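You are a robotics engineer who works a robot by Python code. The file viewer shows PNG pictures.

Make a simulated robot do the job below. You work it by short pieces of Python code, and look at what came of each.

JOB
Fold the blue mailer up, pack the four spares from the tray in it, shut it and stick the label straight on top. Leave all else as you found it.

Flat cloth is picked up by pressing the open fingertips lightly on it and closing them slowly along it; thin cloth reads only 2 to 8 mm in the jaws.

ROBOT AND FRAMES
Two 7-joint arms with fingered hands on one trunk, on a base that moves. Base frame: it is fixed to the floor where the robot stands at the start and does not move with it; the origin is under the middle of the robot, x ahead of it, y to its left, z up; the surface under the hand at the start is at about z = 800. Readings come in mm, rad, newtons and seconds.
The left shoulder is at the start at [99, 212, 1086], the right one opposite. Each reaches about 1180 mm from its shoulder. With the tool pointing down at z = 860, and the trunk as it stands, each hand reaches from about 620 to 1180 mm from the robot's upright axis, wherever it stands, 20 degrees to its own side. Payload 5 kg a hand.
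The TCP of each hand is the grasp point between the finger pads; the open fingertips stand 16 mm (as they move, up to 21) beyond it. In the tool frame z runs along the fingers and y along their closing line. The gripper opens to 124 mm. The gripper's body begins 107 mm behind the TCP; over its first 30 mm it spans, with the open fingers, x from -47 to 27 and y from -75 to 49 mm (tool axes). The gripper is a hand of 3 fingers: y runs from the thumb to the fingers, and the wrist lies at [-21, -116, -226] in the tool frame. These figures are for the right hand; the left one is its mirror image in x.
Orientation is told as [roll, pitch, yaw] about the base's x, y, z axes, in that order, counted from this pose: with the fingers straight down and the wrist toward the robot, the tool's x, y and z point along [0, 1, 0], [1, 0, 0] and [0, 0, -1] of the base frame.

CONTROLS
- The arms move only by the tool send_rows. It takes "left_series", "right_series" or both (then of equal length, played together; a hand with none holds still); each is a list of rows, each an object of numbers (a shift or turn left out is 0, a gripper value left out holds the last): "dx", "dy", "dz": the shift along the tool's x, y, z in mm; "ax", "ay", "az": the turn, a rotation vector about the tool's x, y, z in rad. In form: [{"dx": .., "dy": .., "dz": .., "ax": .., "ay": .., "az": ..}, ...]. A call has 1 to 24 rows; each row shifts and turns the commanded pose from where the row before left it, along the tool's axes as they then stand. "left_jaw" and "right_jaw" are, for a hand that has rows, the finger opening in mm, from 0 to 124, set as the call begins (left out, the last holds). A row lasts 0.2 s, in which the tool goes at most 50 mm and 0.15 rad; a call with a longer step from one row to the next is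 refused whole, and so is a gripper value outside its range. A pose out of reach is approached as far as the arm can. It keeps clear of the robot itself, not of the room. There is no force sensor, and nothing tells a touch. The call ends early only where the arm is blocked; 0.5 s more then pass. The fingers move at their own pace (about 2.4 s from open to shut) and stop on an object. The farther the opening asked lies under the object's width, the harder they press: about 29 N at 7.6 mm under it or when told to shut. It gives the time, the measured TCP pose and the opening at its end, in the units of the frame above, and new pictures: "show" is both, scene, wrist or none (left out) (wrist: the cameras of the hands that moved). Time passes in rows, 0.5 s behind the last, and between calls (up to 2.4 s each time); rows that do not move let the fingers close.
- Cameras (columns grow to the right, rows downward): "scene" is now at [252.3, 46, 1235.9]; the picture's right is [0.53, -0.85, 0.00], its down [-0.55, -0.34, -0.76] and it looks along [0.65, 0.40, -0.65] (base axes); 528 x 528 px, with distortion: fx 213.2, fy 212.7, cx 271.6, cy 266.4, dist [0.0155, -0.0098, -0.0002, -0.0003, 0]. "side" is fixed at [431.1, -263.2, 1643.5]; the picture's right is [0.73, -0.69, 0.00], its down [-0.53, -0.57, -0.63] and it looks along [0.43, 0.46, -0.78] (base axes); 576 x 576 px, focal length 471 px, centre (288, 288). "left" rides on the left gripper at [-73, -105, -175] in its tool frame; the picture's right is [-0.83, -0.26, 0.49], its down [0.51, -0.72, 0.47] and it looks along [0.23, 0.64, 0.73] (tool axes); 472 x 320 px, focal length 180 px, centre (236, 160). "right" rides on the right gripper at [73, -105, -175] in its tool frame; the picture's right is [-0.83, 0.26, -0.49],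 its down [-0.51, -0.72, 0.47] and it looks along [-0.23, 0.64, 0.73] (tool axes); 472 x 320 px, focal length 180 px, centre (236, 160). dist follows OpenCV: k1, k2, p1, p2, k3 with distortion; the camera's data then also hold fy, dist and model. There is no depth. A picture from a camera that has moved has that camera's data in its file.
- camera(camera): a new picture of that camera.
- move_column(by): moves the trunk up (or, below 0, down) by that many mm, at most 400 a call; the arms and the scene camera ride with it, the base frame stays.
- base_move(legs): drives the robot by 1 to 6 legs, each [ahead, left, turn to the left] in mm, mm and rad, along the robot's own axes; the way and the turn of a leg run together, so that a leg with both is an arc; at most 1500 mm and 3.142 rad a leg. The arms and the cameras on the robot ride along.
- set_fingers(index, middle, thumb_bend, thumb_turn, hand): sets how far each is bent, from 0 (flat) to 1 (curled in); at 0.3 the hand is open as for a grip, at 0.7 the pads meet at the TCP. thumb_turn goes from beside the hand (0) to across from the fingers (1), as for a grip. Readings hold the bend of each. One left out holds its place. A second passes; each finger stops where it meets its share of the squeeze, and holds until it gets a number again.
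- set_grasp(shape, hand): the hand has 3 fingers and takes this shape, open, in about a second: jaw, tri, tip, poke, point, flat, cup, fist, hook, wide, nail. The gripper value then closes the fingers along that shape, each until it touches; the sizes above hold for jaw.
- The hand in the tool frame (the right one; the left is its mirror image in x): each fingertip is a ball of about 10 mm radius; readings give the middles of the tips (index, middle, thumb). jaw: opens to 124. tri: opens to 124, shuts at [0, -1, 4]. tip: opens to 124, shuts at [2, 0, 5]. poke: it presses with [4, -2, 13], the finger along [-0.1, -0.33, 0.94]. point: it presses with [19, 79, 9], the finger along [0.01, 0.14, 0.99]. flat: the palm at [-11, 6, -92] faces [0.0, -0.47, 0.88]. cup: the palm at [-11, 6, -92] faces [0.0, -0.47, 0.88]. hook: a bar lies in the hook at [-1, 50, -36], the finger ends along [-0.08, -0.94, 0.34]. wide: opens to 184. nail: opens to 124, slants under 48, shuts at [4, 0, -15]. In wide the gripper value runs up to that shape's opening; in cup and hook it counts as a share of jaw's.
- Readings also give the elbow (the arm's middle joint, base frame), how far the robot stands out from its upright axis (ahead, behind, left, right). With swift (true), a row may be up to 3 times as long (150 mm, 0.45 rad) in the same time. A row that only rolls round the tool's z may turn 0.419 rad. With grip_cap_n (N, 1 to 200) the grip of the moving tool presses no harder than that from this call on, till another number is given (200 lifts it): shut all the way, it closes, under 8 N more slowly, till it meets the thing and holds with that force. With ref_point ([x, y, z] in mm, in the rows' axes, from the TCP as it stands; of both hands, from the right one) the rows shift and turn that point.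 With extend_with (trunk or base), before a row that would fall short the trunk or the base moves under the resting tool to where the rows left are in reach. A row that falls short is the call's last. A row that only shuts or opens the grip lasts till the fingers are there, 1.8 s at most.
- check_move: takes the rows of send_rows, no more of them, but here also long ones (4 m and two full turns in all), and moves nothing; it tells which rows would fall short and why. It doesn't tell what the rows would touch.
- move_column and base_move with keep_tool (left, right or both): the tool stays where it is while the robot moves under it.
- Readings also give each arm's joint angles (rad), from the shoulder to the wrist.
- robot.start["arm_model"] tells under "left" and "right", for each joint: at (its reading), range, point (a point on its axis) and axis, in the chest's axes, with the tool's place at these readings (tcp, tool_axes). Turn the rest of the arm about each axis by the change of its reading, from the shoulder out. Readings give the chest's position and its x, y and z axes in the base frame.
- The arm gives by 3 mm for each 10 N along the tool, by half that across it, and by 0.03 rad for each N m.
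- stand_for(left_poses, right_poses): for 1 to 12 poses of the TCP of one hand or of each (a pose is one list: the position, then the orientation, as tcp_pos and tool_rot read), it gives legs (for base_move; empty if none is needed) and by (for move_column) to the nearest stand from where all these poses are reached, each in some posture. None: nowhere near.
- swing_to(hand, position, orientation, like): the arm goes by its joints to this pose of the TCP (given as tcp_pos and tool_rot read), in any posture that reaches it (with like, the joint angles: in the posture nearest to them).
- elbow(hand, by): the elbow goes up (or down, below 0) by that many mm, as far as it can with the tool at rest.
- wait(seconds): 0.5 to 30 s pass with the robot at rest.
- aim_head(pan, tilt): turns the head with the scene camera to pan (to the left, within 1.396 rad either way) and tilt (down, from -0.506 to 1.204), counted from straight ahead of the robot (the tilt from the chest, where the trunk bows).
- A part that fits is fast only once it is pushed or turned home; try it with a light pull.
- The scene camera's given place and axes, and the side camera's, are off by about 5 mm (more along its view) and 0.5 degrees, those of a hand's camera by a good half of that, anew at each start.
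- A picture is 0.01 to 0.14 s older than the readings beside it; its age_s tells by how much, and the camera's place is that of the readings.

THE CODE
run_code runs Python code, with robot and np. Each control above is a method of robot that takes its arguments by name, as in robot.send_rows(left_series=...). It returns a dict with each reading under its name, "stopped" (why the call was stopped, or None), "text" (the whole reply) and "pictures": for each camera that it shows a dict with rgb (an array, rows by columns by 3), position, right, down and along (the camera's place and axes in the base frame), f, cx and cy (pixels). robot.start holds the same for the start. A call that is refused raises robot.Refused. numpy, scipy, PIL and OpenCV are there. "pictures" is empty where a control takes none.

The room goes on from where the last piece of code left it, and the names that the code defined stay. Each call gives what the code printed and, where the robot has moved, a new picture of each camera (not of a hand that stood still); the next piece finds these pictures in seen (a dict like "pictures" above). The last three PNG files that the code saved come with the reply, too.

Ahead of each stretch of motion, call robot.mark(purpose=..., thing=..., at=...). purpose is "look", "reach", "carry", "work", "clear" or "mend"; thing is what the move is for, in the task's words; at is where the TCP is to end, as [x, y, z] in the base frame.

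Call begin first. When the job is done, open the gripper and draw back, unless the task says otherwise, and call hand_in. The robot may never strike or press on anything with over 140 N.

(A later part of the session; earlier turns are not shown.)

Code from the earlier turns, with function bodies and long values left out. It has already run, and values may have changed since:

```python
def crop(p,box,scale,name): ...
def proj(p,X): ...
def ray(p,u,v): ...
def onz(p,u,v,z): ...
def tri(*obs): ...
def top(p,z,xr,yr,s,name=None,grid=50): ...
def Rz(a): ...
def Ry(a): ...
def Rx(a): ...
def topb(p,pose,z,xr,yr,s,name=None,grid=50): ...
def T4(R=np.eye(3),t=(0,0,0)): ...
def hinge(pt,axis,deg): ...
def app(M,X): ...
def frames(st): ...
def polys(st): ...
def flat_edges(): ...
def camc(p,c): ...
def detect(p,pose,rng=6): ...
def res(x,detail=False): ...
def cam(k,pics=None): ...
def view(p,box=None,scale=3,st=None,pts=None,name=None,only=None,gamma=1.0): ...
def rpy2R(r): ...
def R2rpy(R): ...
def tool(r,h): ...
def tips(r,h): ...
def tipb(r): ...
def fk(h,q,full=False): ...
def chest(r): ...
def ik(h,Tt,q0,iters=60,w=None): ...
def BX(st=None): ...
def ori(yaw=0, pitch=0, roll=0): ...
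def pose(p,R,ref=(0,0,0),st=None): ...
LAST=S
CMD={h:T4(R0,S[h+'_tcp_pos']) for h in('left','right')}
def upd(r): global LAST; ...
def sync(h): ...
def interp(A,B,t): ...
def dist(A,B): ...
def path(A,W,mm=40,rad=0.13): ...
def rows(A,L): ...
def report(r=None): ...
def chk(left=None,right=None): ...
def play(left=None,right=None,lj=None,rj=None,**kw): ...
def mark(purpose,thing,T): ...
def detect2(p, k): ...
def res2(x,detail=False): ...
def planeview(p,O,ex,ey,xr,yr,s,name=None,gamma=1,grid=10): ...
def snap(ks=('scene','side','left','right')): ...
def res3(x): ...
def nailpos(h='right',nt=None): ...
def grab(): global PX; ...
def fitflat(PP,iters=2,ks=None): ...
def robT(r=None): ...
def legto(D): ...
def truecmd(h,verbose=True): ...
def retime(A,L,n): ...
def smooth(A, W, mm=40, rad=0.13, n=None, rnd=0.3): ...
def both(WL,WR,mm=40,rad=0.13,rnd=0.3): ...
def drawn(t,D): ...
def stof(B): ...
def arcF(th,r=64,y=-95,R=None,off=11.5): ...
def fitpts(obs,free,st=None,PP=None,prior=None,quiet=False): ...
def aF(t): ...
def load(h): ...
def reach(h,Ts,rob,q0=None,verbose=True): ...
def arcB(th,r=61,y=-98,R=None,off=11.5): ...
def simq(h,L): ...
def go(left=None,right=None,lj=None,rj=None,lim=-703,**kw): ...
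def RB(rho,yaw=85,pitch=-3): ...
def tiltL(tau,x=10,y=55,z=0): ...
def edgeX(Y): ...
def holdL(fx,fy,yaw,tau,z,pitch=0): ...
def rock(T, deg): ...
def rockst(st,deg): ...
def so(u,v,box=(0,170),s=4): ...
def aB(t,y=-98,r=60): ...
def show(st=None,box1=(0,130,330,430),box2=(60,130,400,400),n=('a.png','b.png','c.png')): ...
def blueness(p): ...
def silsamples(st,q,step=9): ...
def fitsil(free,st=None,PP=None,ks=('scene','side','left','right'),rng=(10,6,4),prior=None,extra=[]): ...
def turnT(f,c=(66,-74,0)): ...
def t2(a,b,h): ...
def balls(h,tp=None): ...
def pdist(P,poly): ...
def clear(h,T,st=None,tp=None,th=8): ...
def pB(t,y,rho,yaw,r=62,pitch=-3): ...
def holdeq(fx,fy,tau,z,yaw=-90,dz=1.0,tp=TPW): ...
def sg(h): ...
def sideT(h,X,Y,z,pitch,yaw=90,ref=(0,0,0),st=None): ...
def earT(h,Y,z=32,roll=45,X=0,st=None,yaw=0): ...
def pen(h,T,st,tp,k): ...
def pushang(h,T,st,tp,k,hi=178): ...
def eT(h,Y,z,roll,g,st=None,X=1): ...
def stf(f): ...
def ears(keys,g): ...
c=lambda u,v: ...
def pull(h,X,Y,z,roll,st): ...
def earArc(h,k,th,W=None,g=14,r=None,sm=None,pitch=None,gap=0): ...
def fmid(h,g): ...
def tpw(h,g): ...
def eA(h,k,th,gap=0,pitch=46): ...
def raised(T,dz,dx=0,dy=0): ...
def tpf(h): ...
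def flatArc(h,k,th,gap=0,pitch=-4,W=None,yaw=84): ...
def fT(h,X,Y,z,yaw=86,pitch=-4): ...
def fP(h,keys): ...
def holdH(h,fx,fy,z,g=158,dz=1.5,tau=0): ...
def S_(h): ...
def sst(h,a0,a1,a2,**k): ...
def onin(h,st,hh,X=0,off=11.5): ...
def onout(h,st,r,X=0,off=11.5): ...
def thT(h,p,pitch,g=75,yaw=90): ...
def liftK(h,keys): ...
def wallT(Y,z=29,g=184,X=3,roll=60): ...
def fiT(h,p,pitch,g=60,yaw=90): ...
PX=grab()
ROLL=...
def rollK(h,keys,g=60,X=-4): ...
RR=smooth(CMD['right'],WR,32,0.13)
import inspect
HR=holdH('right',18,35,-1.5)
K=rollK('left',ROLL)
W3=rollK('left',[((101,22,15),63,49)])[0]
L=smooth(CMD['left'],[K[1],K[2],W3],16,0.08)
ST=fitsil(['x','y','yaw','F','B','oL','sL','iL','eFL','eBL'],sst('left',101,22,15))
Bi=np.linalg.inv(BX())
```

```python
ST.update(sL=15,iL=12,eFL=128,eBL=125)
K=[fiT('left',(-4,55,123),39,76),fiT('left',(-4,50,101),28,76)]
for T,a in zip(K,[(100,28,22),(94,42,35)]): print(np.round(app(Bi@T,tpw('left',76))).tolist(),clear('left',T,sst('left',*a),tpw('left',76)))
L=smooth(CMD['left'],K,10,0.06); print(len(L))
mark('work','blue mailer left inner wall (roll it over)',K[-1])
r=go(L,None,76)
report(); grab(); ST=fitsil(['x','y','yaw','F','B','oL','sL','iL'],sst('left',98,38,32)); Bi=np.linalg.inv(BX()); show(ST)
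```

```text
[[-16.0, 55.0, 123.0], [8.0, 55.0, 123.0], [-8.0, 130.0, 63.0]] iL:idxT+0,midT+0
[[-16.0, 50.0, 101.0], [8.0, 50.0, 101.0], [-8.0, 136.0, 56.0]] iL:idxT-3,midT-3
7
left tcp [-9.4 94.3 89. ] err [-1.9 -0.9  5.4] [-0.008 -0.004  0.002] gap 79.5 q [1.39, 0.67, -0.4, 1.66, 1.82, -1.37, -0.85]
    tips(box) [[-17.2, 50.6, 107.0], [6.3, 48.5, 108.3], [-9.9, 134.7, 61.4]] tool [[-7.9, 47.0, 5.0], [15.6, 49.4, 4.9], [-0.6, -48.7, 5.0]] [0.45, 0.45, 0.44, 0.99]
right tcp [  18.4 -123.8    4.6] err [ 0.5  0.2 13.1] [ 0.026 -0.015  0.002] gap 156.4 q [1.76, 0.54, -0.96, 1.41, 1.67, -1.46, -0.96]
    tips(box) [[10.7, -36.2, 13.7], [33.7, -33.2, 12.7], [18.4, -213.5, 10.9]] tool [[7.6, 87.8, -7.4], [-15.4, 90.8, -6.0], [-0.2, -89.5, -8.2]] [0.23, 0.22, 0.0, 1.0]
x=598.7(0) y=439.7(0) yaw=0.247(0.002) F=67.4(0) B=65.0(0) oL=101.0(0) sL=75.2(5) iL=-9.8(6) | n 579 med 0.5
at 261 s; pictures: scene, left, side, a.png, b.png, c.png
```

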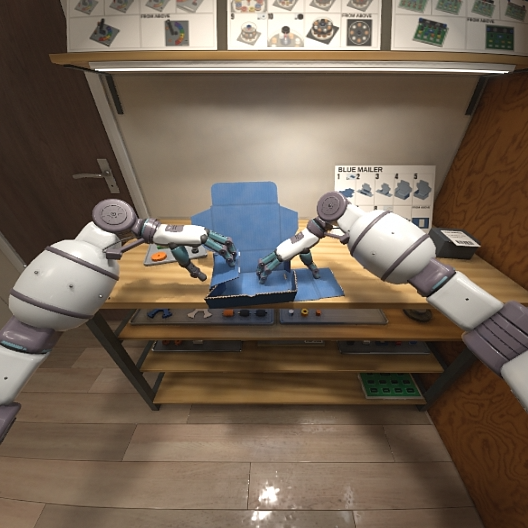

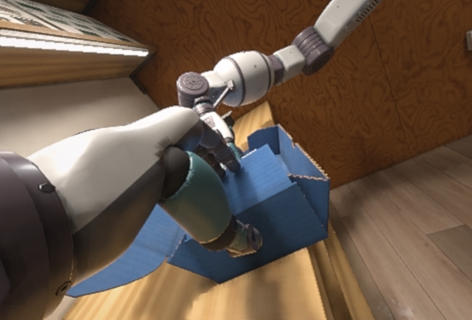

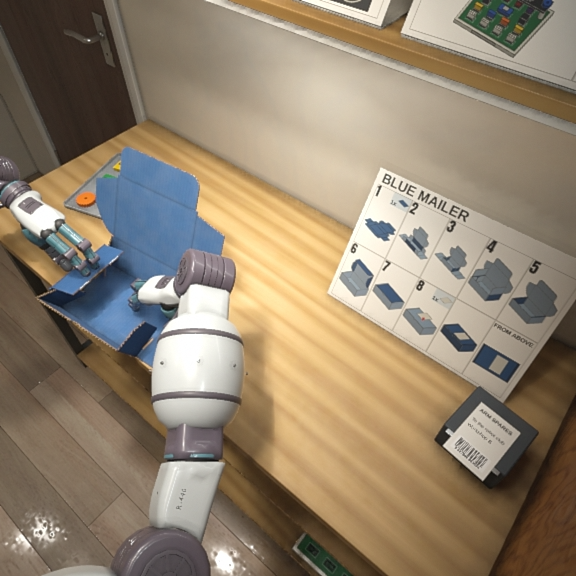

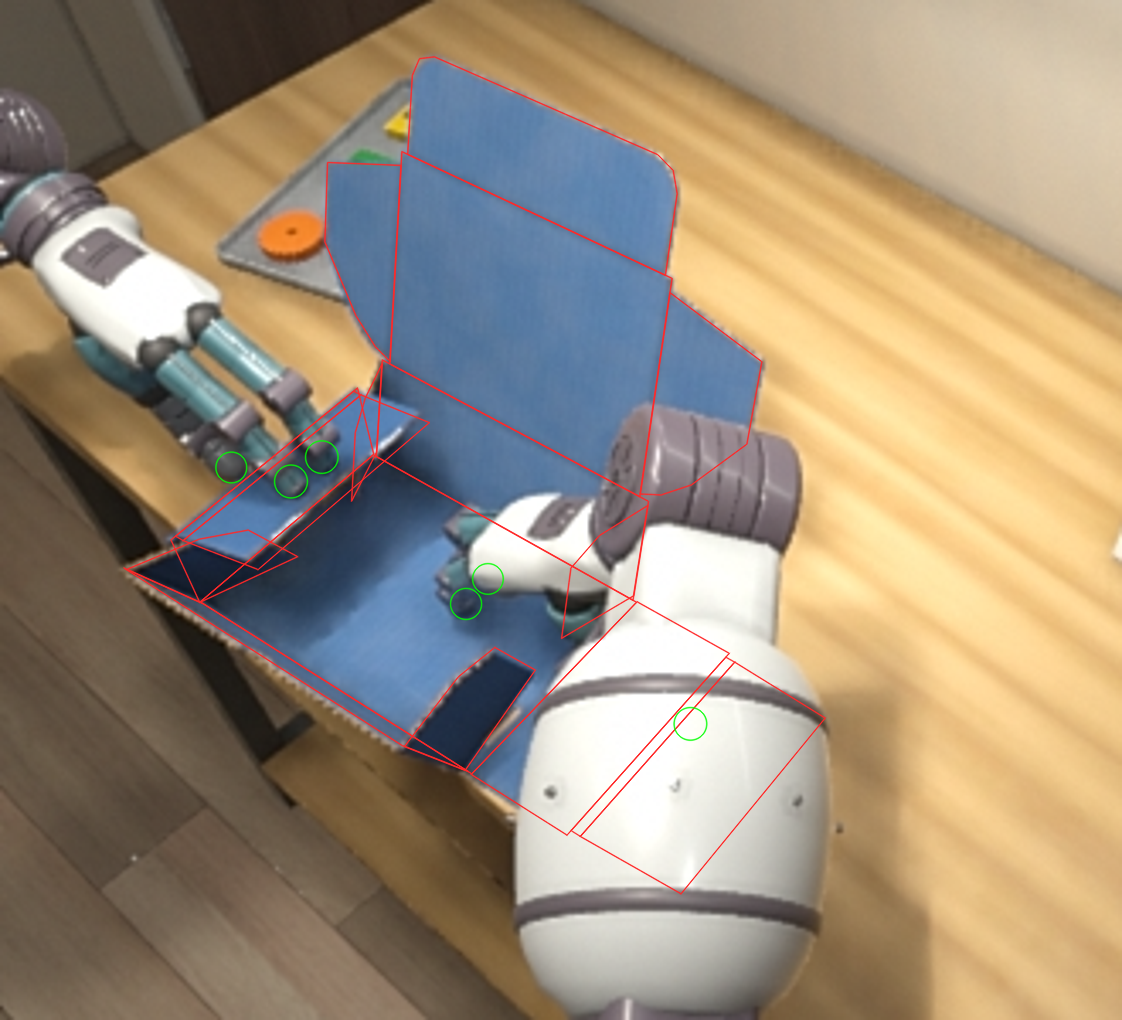

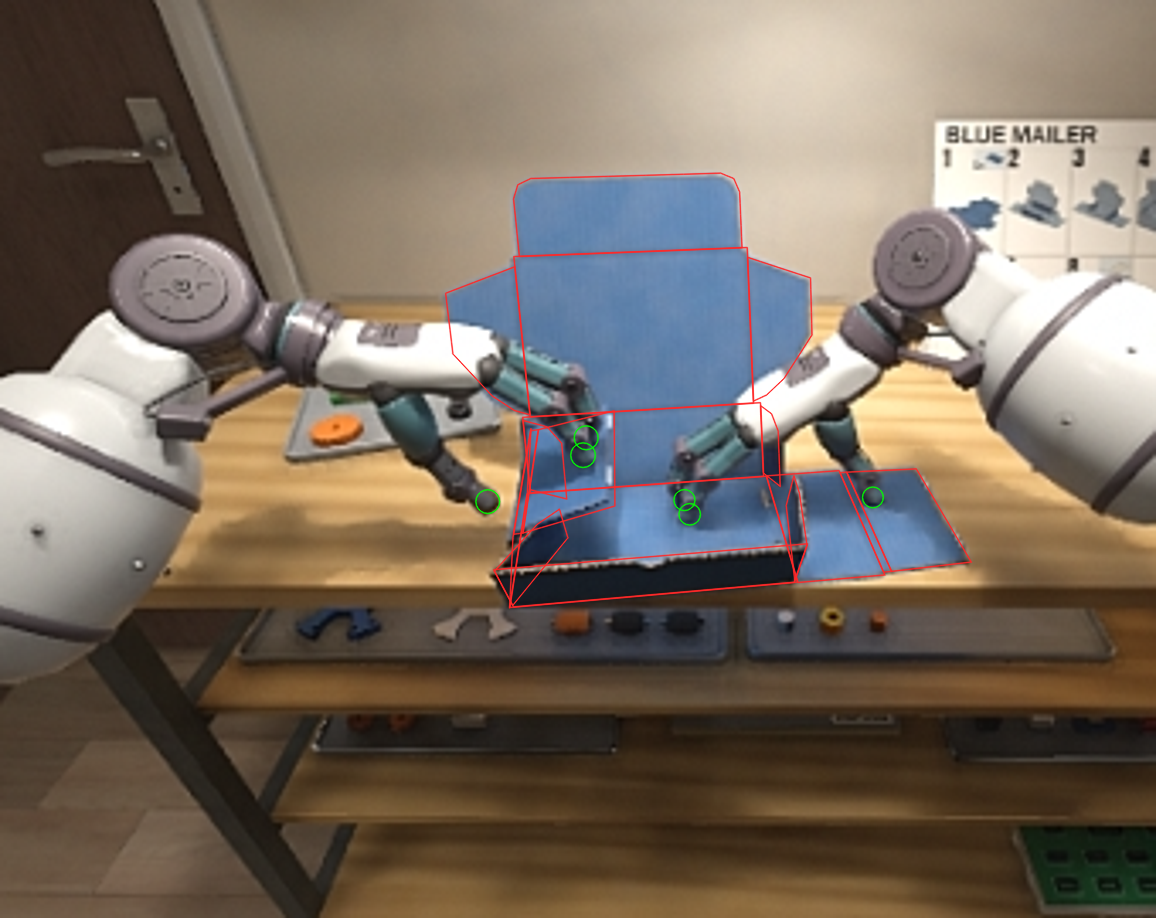

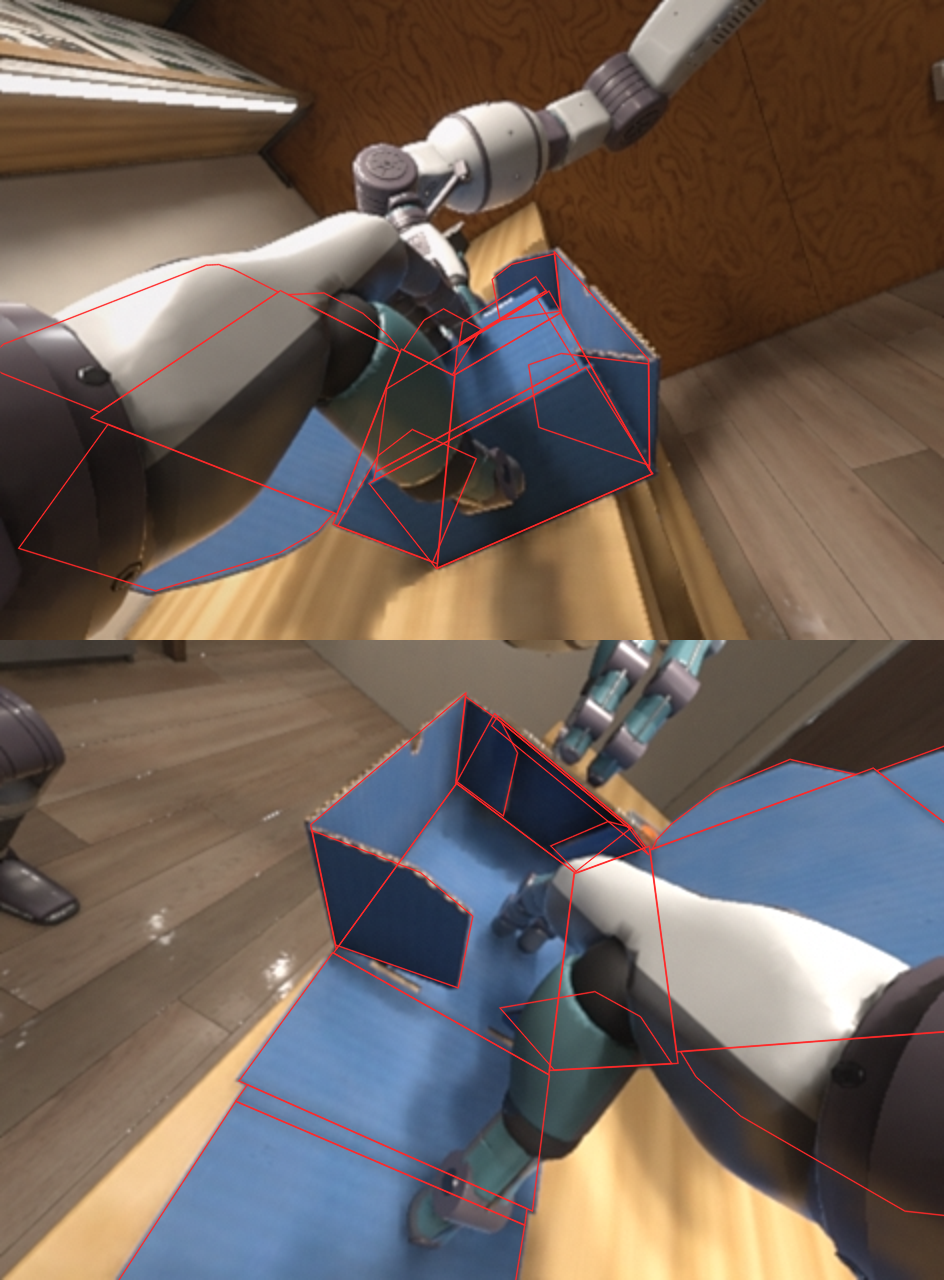

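```python
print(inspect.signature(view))
view(cam('right',PX),(200,0,380,140),6,None,None,'a.png',0.6)
view(cam('left',PX),(160,100,360,300),5,None,None,'b.png',0.7)
view(cam('side',PX),(20,220,160,340),7,None,None,'c.png',0.7)
```

```text
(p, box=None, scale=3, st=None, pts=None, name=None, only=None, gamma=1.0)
at 261 s; pictures: a.png, b.png, c.png
```

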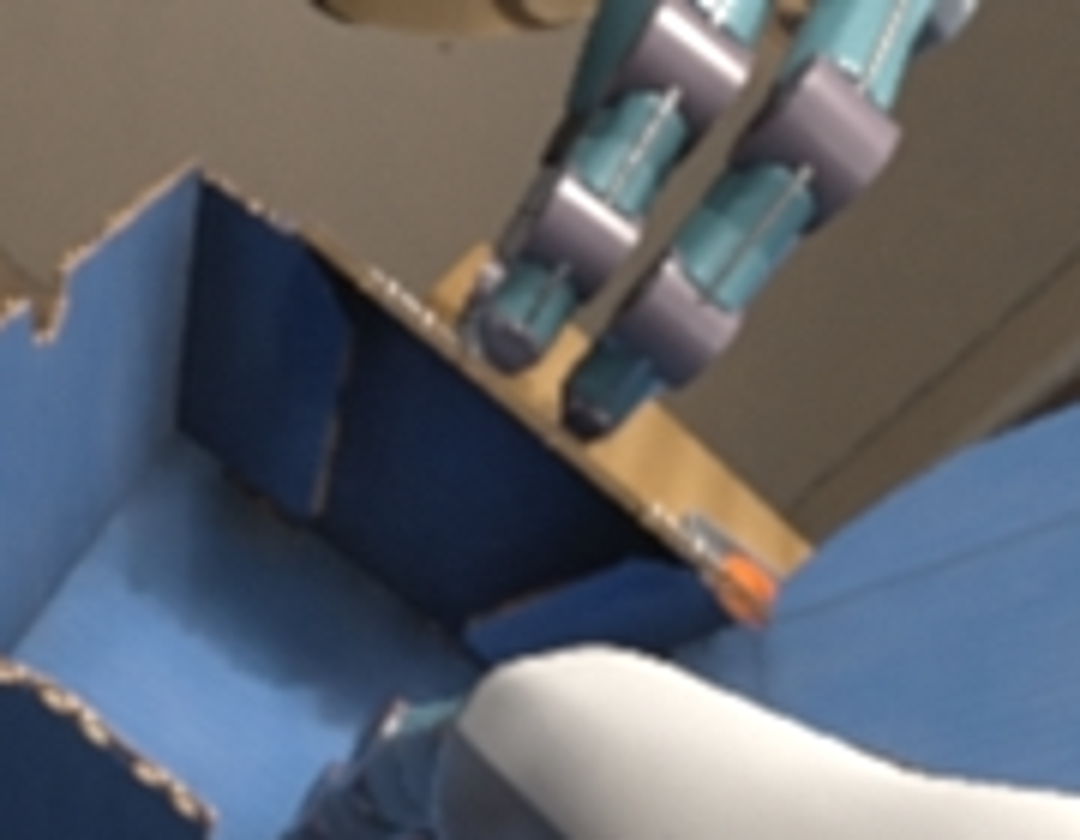

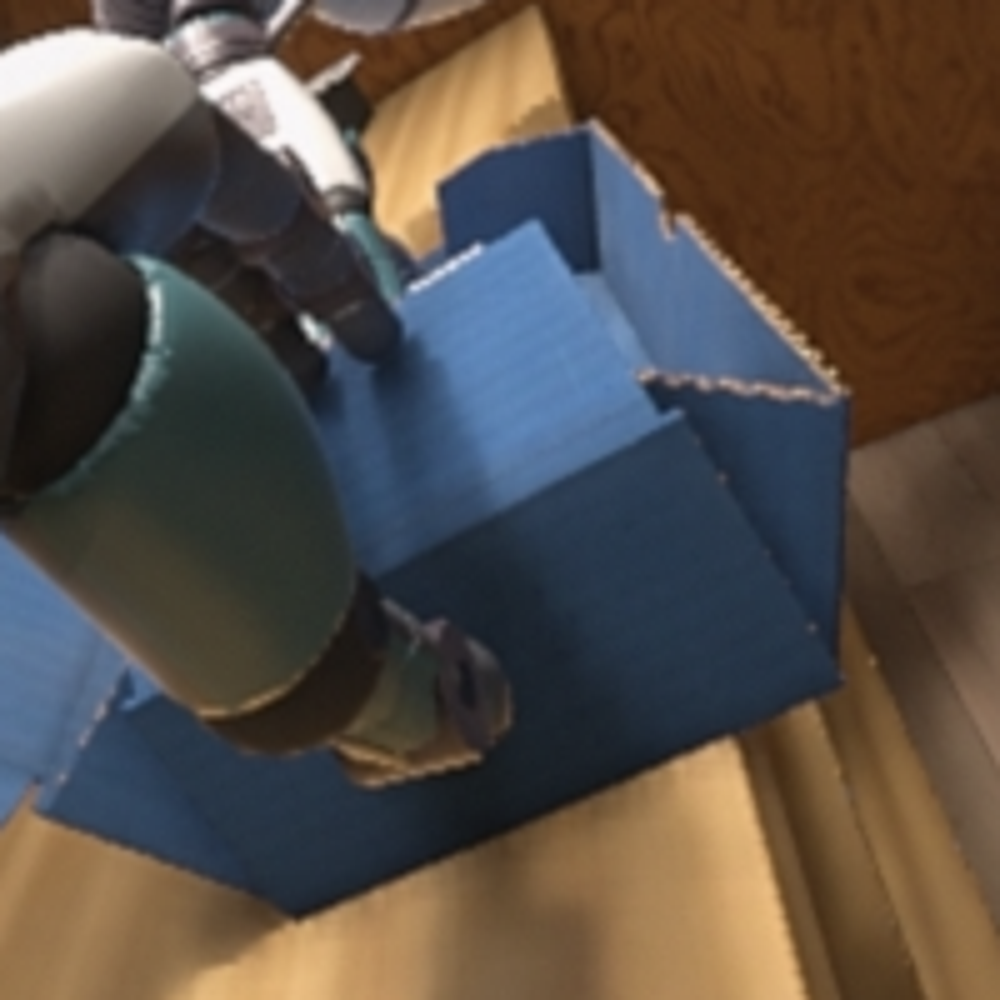

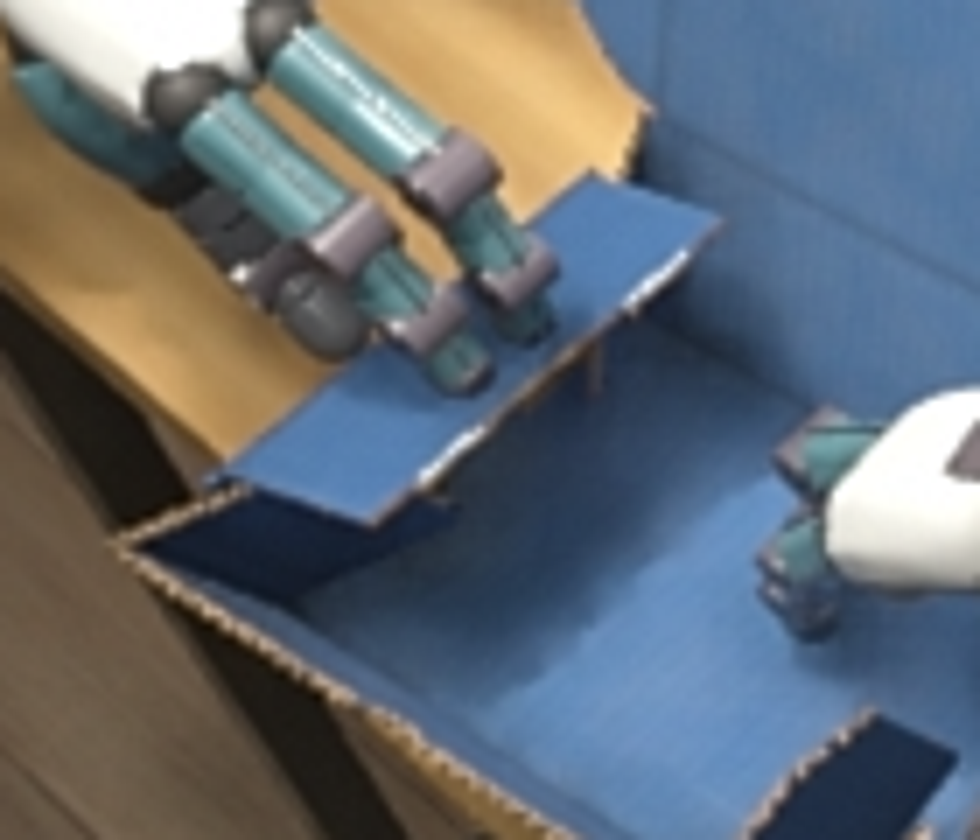

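```python
K=[fiT('left',(-4,54,93),26,76),fiT('left',(-4,63,87),24,76)]
L=smooth(CMD['left'],K,4,0.06); print(len(L))
mark('work','blue mailer left inner wall (roll it over)',K[-1])
r=go(L)
report(); grab(); ST=fitsil(['x','y','yaw','F','B','oL','sL','iL'],sst('left',95,70,15,eFL=110,eBL=110)); Bi=np.linalg.inv(BX())
def zooms(st=None,b1=(200,0,380,140),b2=(160,100,360,300),b3=(20,220,160,340)):
    view(cam('right',PX),b1,6,st,None,'a.png',gamma=0.7); view(cam('left',PX),b2,5,st,None,'b.png',gamma=0.8); view(cam('side',PX),b3,7,st,None,'c.png',gamma=0.8)
zooms(ST)
```

```text
5
left tcp [ -9.8 106.1  81.6] err [-2.3 -3.2  8.8] [-0.02  -0.005  0.003] gap 80.0 q [1.4, 0.69, -0.42, 1.66, 1.8, -1.39, -0.84]
    tips(box) [[-17.7, 61.4, 97.0], [5.9, 58.1, 98.7], [-10.4, 148.0, 56.4]] tool [[-7.9, 47.0, 5.0], [15.7, 50.7, 5.0], [-0.6, -48.7, 5.0]] [0.45, 0.43, 0.44, 0.99]
right tcp [  17.6 -123.3    4.2] err [-0.3  0.  12.7] [ 0.024 -0.015  0.003] gap 158.0 q [1.76, 0.53, -0.96, 1.41, 1.66, -1.46, -0.96]
    tips(box) [[9.8, -35.6, 13.2], [33.8, -34.9, 12.4], [18.1, -213.4, 11.0]] tool [[7.6, 87.8, -7.4], [-16.4, 88.5, -6.3], [-0.6, -90.0, -8.5]] [0.23, 0.23, 0.0, 1.0]
x=598.3(0) y=440.5(0) yaw=0.245(0.002) F=68.2(0) B=65.9(0) oL=102.3(0) sL=36.1(5) iL=25.2(5) | n 571 med 0.48
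at 262 s; pictures: scene, left, side, a.png, b.png, c.png
```

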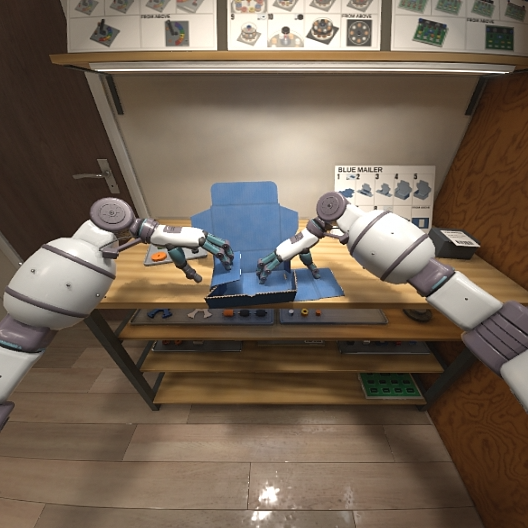

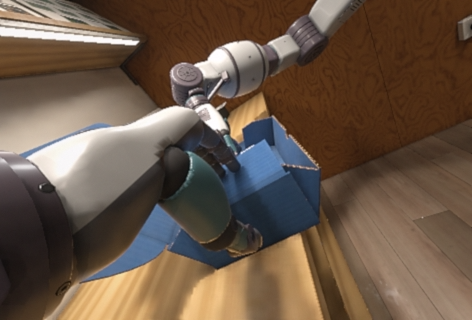

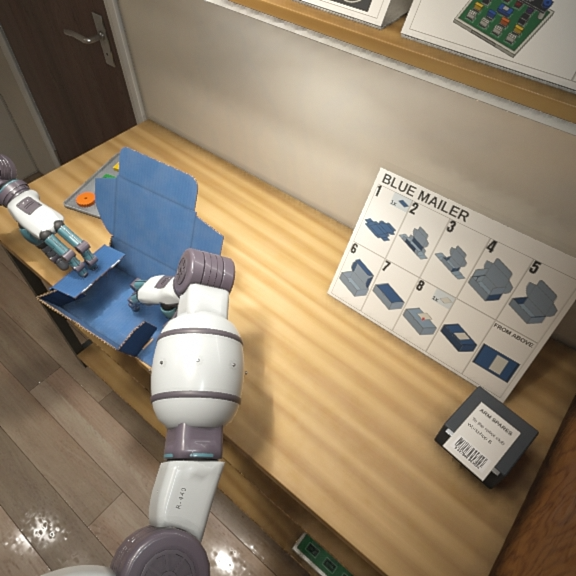

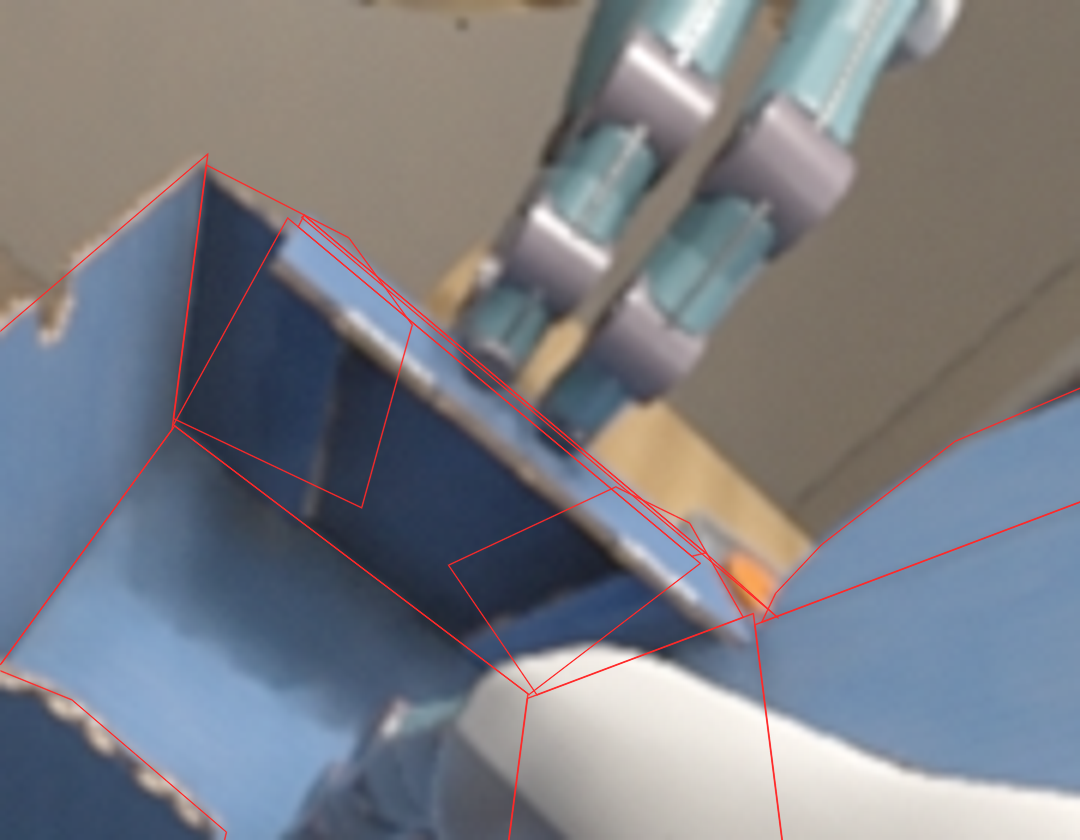

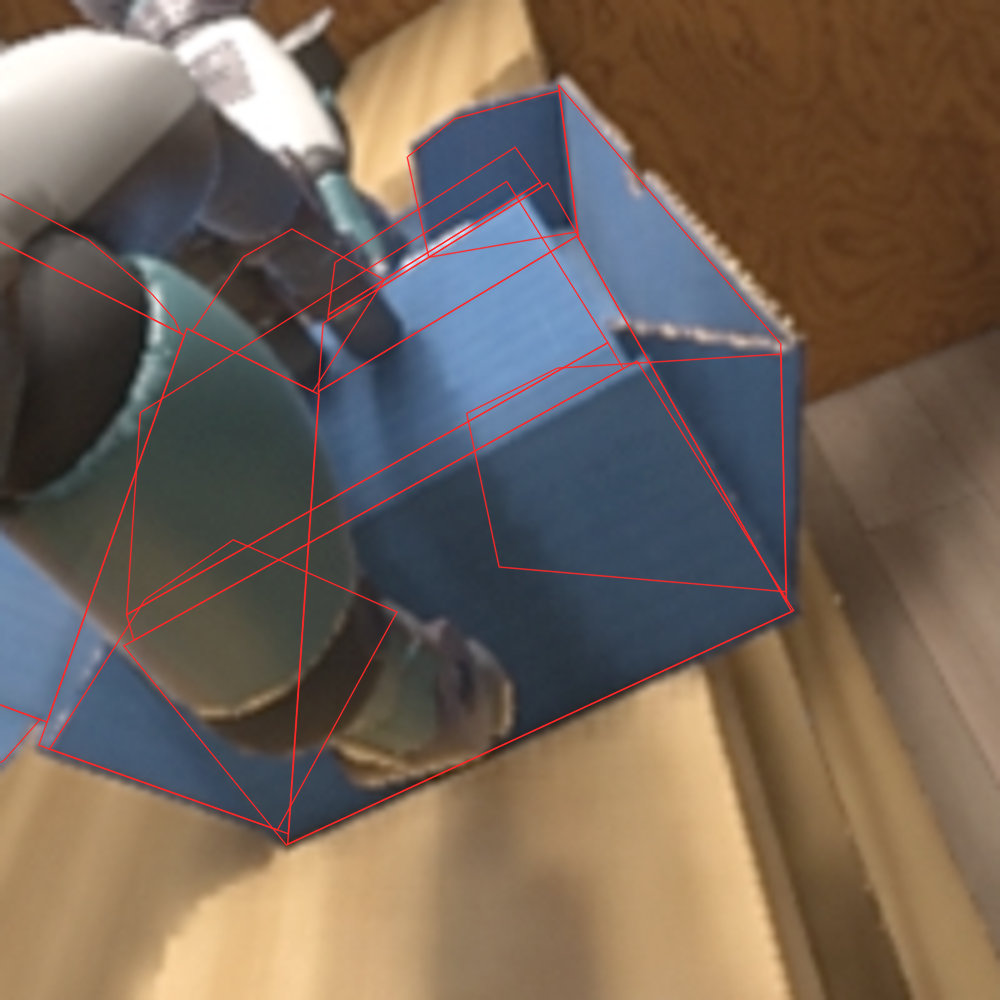

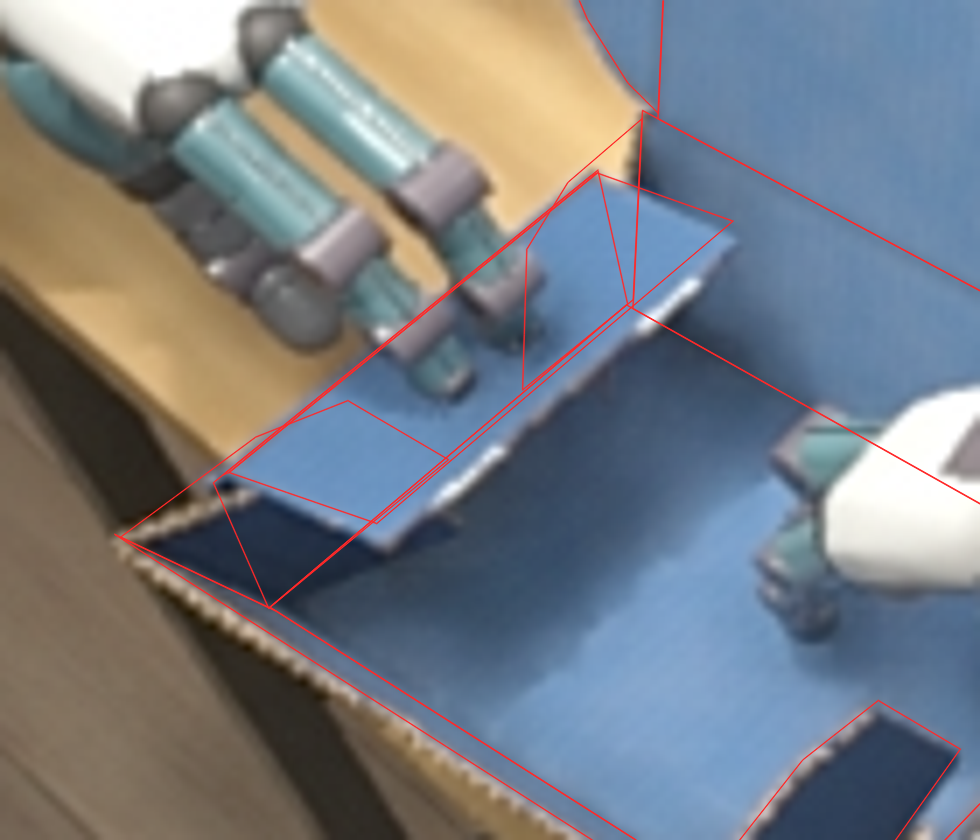

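```python
K=[fiT('left',(-4,60,122),38,76),fiT('left',(-4,85,143),48,76),fiT('left',(-4,135,143),54,76),fiT('left',(-4,178,126),56,76)]
for T,a in zip(K,[(98,42,10),(91,35,10),(70,32,10),(52,30,10)]): print(np.round(app(Bi@T,tpw('left',76))).tolist(),clear('left',T,sst('left',*a),tpw('left',76)))
L=smooth(CMD['left'],K,20,0.09); print(len(L))
mark('mend','blue mailer left side wall (let it open: the ears stand too high)',K[-1])
r=go(L)
report(); grab(); ST=fitsil(['x','y','yaw','F','B','oL','sL','iL','eFL','eBL'],sst('left',55,28,10,eFL=95,eBL=95)); Bi=np.linalg.inv(BX()); show(ST)
```

```text
[[-16.0, 60.0, 122.0], [8.0, 60.0, 122.0], [-7.0, 136.0, 63.0]] iL:idxT+1,midT+1
[[-16.0, 85.0, 143.0], [8.0, 85.0, 143.0], [-7.0, 150.0, 72.0]] 
[[-16.0, 135.0, 143.0], [8.0, 135.0, 143.0], [-8.0, 192.0, 65.0]] iL:idxT+3,midT+3
[[-16.0, 178.0, 126.0], [8.0, 178.0, 126.0], [-7.0, 233.0, 46.0]] iL:idxD+8,idxT+1,midD+8,midT+1
10
left tcp [-10.5 209.4  92.7] err [-3.  -0.3  3.2] [ 0.003 -0.006  0.005] gap 78.3 q [1.15, 0.64, -0.06, 1.5, 2.21, -1.44, -1.15]
    tips(box) [[-18.5, 178.9, 128.7], [5.4, 178.7, 129.5], [-10.9, 232.7, 49.6]] tool [[-7.9, 47.0, 5.0], [16.0, 47.7, 4.9], [-0.6, -48.7, 5.0]] [0.46, 0.45, 0.44, 0.99]
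right tcp [  18.2 -124.2    4.5] err [ 0. -0. 13.] [ 0.027 -0.016  0.005] gap 157.0 q [1.76, 0.54, -0.96, 1.41, 1.67, -1.46, -0.96]
    tips(box) [[10.1, -36.6, 13.7], [33.8, -35.0, 13.2], [19.1, -214.3, 11.0]] tool [[7.6, 87.8, -7.4], [-16.1, 89.3, -6.5], [-0.6, -90.0, -8.5]] [0.23, 0.23, 0.0, 1.0]
x=598.1(0) y=440.3(1) yaw=0.247(0.001) F=68.3(0) B=64.9(0) oL=54.8(1) sL=52.8(10) iL=-18.6(12) eFL=92.0(8) eBL=88.4(2) | n 525 med 0.5
at 265 s; pictures: scene, left, side, a.png, b.png, c.png
```

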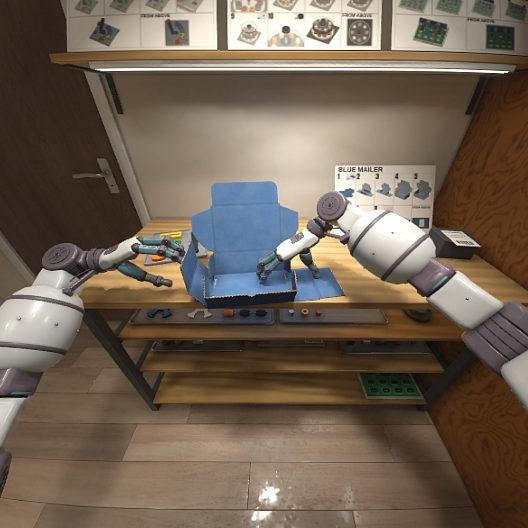

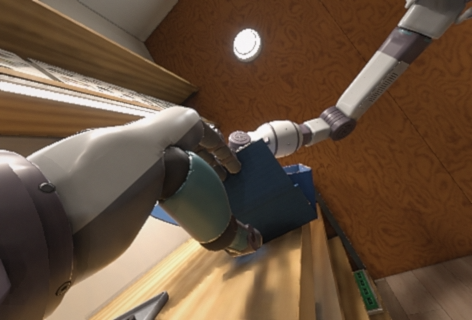

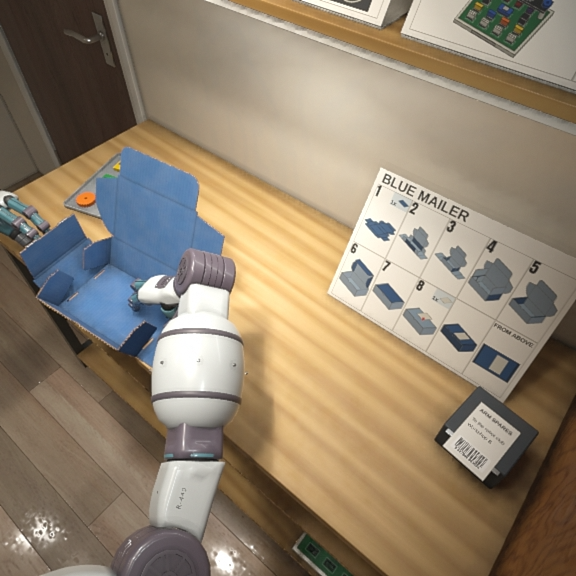

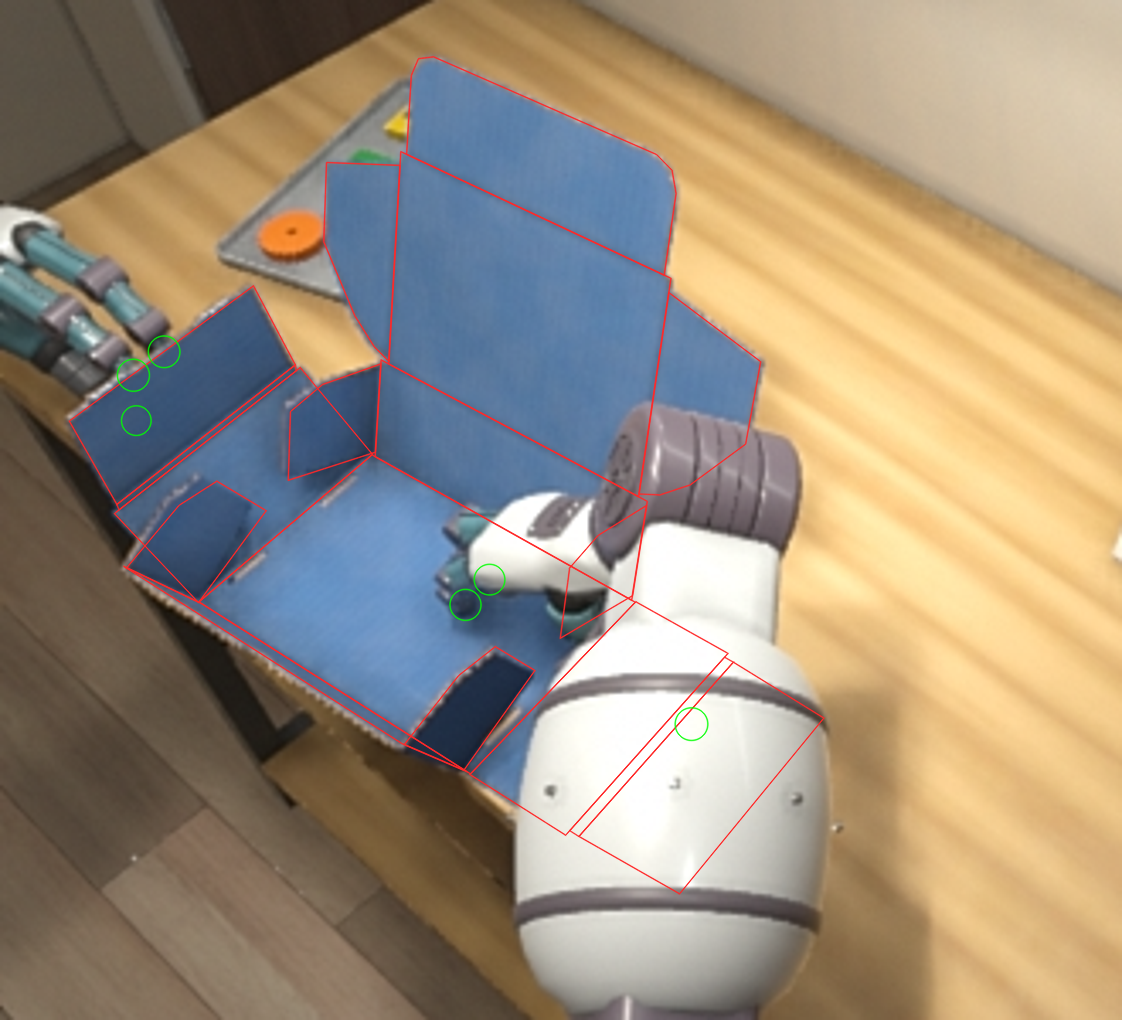

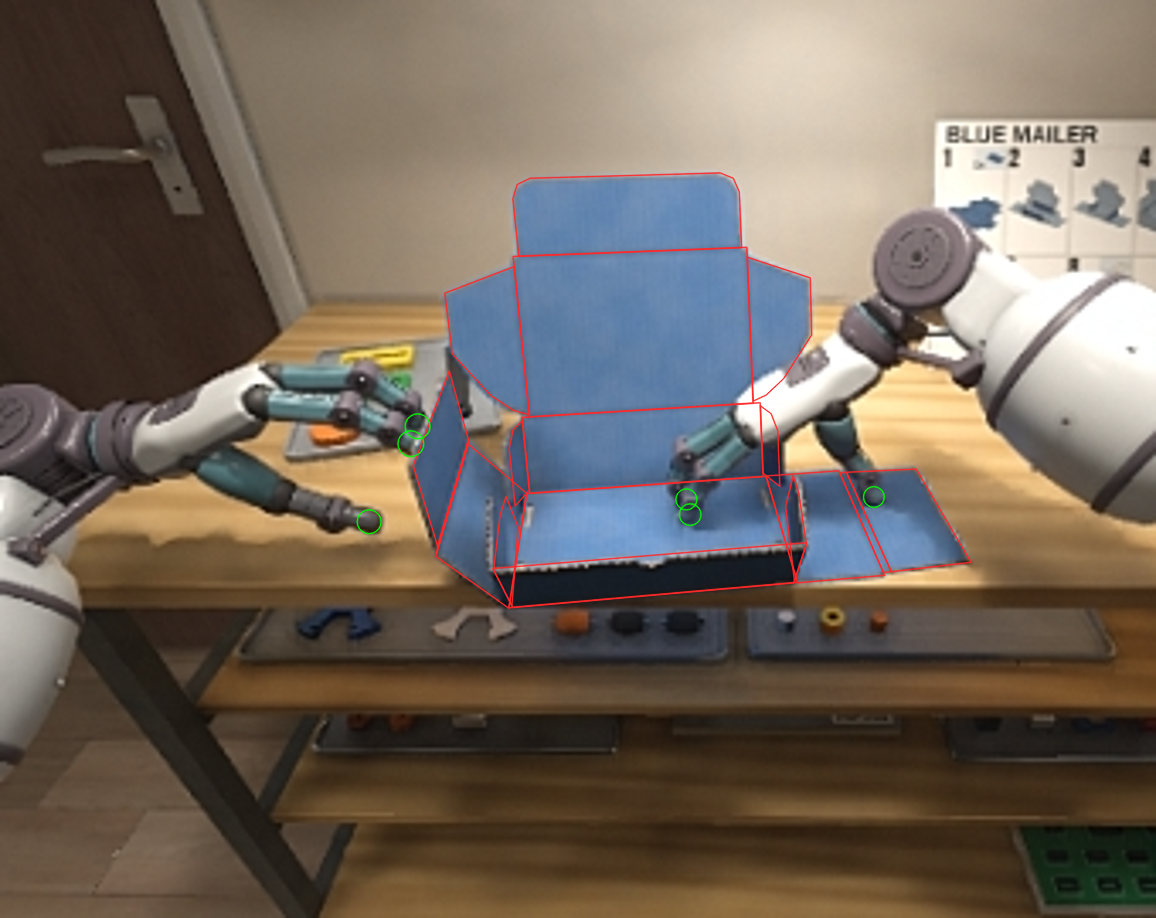

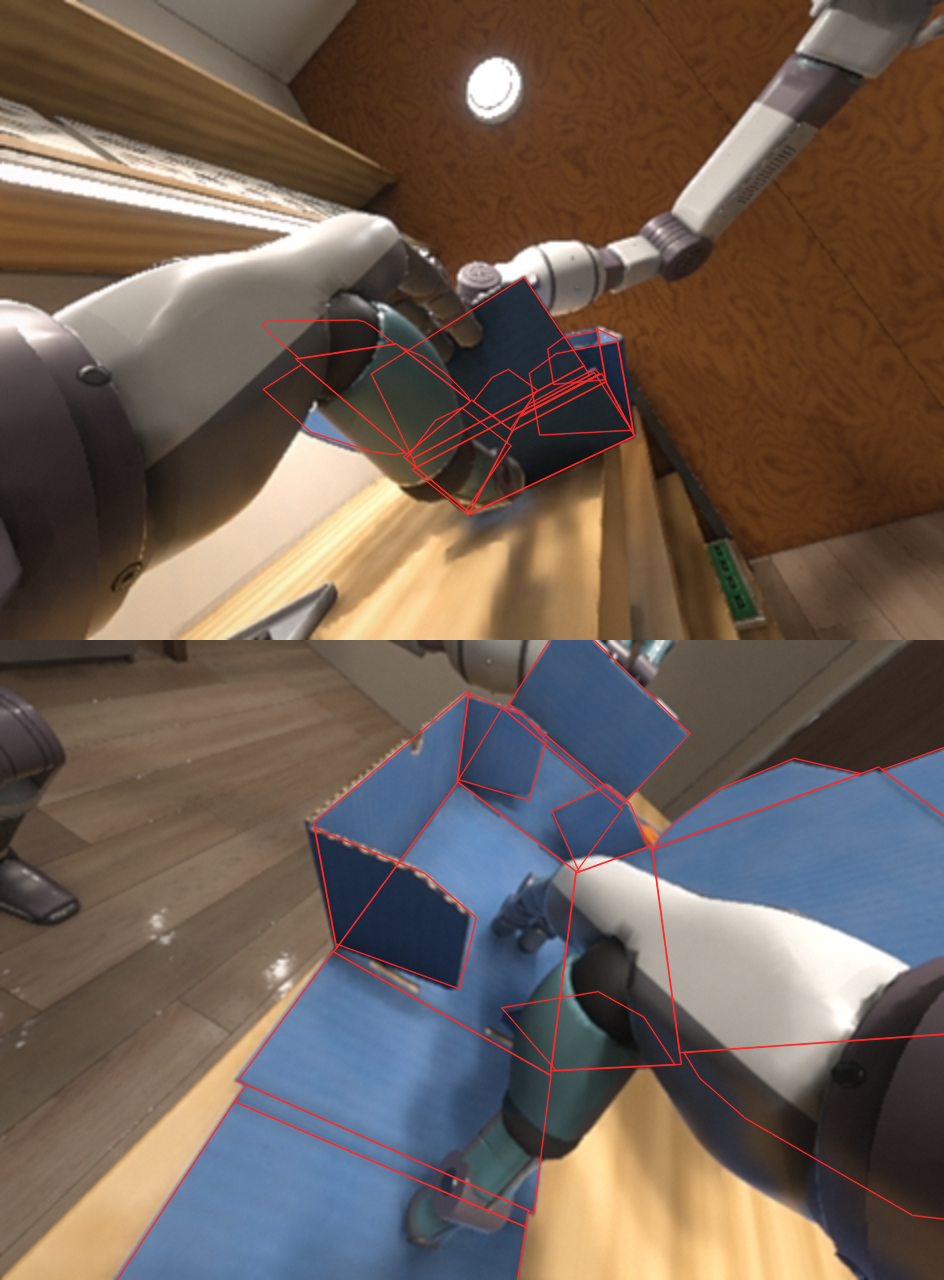

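```python
ST.update(sL=28,iL=6,eFL=85,eBL=85)
def earT(h,g,z,Y=105,roll=80,X=0,dz=0):
    tp=np.array(tpw(h,g)); s=-sg(h) # right: roll>0
    best=min(np.arange(-5,40,0.1),key=lambda p:abs((ori(0,p,s*roll)@(tp[1]-tp[2]))[2]-dz))
    return pose((X,sg(h)*Y,z),ori(0,best,s*roll),(tp[1]+tp[2])/2)
print(sg('right'))
for g,z,th in[(124,104,66),(124,92,66),(100,88,77),(70,84,86),(60,84,87)]:
    T=earT('right',g,z); st=dict(ST,F=th,B=th)
    print(g,z,np.round(app(Bi@T,tpw('right',g))).tolist(),'wrist',np.round(app(Bi@T,(-21,-116,-226))),clear('right',T,st,tpw('right',g),th=10))
E0=earT('right',124,106)
W=[raised(HR,75),raised(interp(HR,E0,0.15),115),raised(interp(HR,E0,0.7),60),E0]
RR=smooth(CMD['right'],W,35,0.13); print(len(RR))
for T,o in zip(RR,simq('right',RR)): print(np.round(app(Bi@T,tpw('right',124))).tolist(),np.round(o[3]),clear('right',T,tp=tpw('right',124),th=14))
```

```text
-1
124 104 [[70.0, -102.0, 128.0], [73.0, -106.0, 104.0], [-73.0, -104.0, 104.0]] wrist [-118. -332.  118.] 
124 92 [[70.0, -102.0, 116.0], [73.0, -106.0, 92.0], [-73.0, -104.0, 92.0]] wrist [-118. -332.  106.] eFR:thD+1,thT+7 eBR:midD+2,midT+5
100 88 [[58.0, -102.0, 111.0], [61.0, -106.0, 88.0], [-61.0, -104.0, 88.0]] wrist [-118. -334.  100.] eFR:thD+1,thT+6 eBR:midD+1,midT+4
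70 84 [[42.0, -102.0, 107.0], [46.0, -106.0, 84.0], [-46.0, -104.0, 84.0]] wrist [-119. -336.   92.] eFR:thD+0,thT+6 eBR:midD+1,midT+4
60 84 [[37.0, -102.0, 107.0], [41.0, -106.0, 84.0], [-41.0, -104.0, 84.0]] wrist [-119. -336.   89.] eFR:thD+1,thT+6 eBR:midD+1,midT+4
17
[[10.0, -52.0, 23.0], [34.0, -52.0, 23.0], [18.0, -196.0, 24.0]] [-215. -411.  136.] base:idxT+9,midT+9 oR:thT+11 sR:thT+11 iR:thT+12 bench:idxT+13
[[10.0, -52.0, 59.0], [34.0, -52.0, 58.0], [17.0, -196.0, 59.0]] [-209. -410.  151.] 
[[15.0, -50.0, 95.0], [38.0, -52.0, 93.0], [11.0, -195.0, 85.0]] [-208. -412.  158.] 
[[19.0, -50.0, 122.0], [43.0, -53.0, 119.0], [3.0, -192.0, 103.0]] [-210. -415.  158.] 
[[25.0, -50.0, 136.0], [48.0, -55.0, 131.0], [-5.0, -188.0, 107.0]] [-215. -420.  151.] 
[[30.0, -51.0, 144.0], [52.0, -57.0, 137.0], [-13.0, -184.0, 107.0]] [-222. -427.  141.] 
[[36.0, -53.0, 150.0], [56.0, -60.0, 141.0], [-20.0, -179.0, 106.0]] [-231. -434.  129.] 
[[41.0, -55.0, 155.0], [60.0, -64.0, 143.0], [-28.0, -173.0, 106.0]] [-241. -442.  117.] 
[[46.0, -59.0, 158.0], [64.0, -68.0, 145.0], [-35.0, -167.0, 106.0]] [-253. -450.  104.] 
[[51.0, -63.0, 161.0], [67.0, -72.0, 146.0], [-42.0, -160.0, 107.0]] [-266. -458.   92.] 
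[[56.0, -68.0, 163.0], [70.0, -77.0, 146.0], [-49.0, -152.0, 108.0]] [-279. -467.   79.] 
[[60.0, -73.0, 163.0], [72.0, -82.0, 145.0], [-54.0, -144.0, 110.0]] [-294. -475.   68.] 
[[63.0, -78.0, 161.0], [74.0, -87.0, 141.0], [-60.0, -136.0, 110.0]] [-310. -484.   57.] 
[[66.0, -84.0, 155.0], [75.0, -92.0, 134.0], [-64.0, -128.0, 109.0]] [-326. -492.   47.] 
[[68.0, -90.0, 147.0], [75.0, -97.0, 125.0], [-68.0, -120.0, 108.0]] [-342. -501.   38.] eFR:thT+14
[[70.0, -96.0, 139.0], [74.0, -102.0, 116.0], [-71.0, -112.0, 106.0]] [-357. -510.   34.] 
[[70.0, -102.0, 130.0], [73.0, -106.0, 106.0], [-73.0, -104.0, 106.0]] [-370. -520.   34.] 
at 265 s; pictures: none, as the robot has not moved
```

```python
E0=earT('right',124,101)
W=[raised(HR,75),raised(interp(HR,E0,0.15),118),raised(interp(HR,E0,0.7),64),E0]
RR=smooth(CMD['right'],W,35,0.13); print(len(RR))
mark('reach','blue mailer right ears (press them down to stand the long walls up)',E0)
r=go(None,RR[:2])
r=go(None,RR[2:],None,124)
report(); grab(); ST=fitsil(['x','y','yaw','F','B','oL','iL','eFR','eBR']); Bi=np.linalg.inv(BX()); show(ST)
print(clear('right',tool(LAST,'right'),th=20))
```

```text
17
right elbow y min/end -411 -410
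right elbow now [-209. -411.  151.]
right elbow y min/end -521 -521
right elbow now [-372. -524.   34.]
left tcp [ -7.3 208.   90.6] err [-0.5 -1.9  1.1] [0.    0.002 0.008] gap 78.3 q [1.15, 0.64, -0.07, 1.5, 2.22, -1.43, -1.15]
    tips(box) [[-15.0, 177.5, 126.8], [8.9, 177.3, 127.4], [-8.1, 231.1, 47.4]] tool [[-7.9, 47.0, 5.0], [16.0, 47.7, 4.9], [-0.6, -48.7, 5.0]] [0.46, 0.45, 0.44, 0.99]
right tcp [  -0.9 -106.   108.5] err [-0.3  0.3 -0.6] [ 0.001  0.001 -0.002] gap 121.0 q [1.33, 0.8, -0.74, 1.8, 1.9, -0.45, 0.55]
    tips(box) [[69.0, -100.5, 124.0], [72.2, -104.5, 99.5], [-72.0, -104.0, 100.7]] tool [[8.9, 71.1, 4.1], [-16.1, 71.7, 4.4], [0.0, -71.6, 1.9]] [0.31, 0.3, 0.08, 0.97]
x=597.3(0) y=440.5(0) yaw=0.246(0.002) F=68.6(0) B=64.7(0) oL=56.7(1) iL=6.5(1) eFR=85.9(25) eBR=87.3(1) | n 574 med 0.49
eFR:thD+11,thT+14 eBR:midD+8,midT+10
at 269 s; pictures: scene, right, side, a.png, b.png, c.png
```

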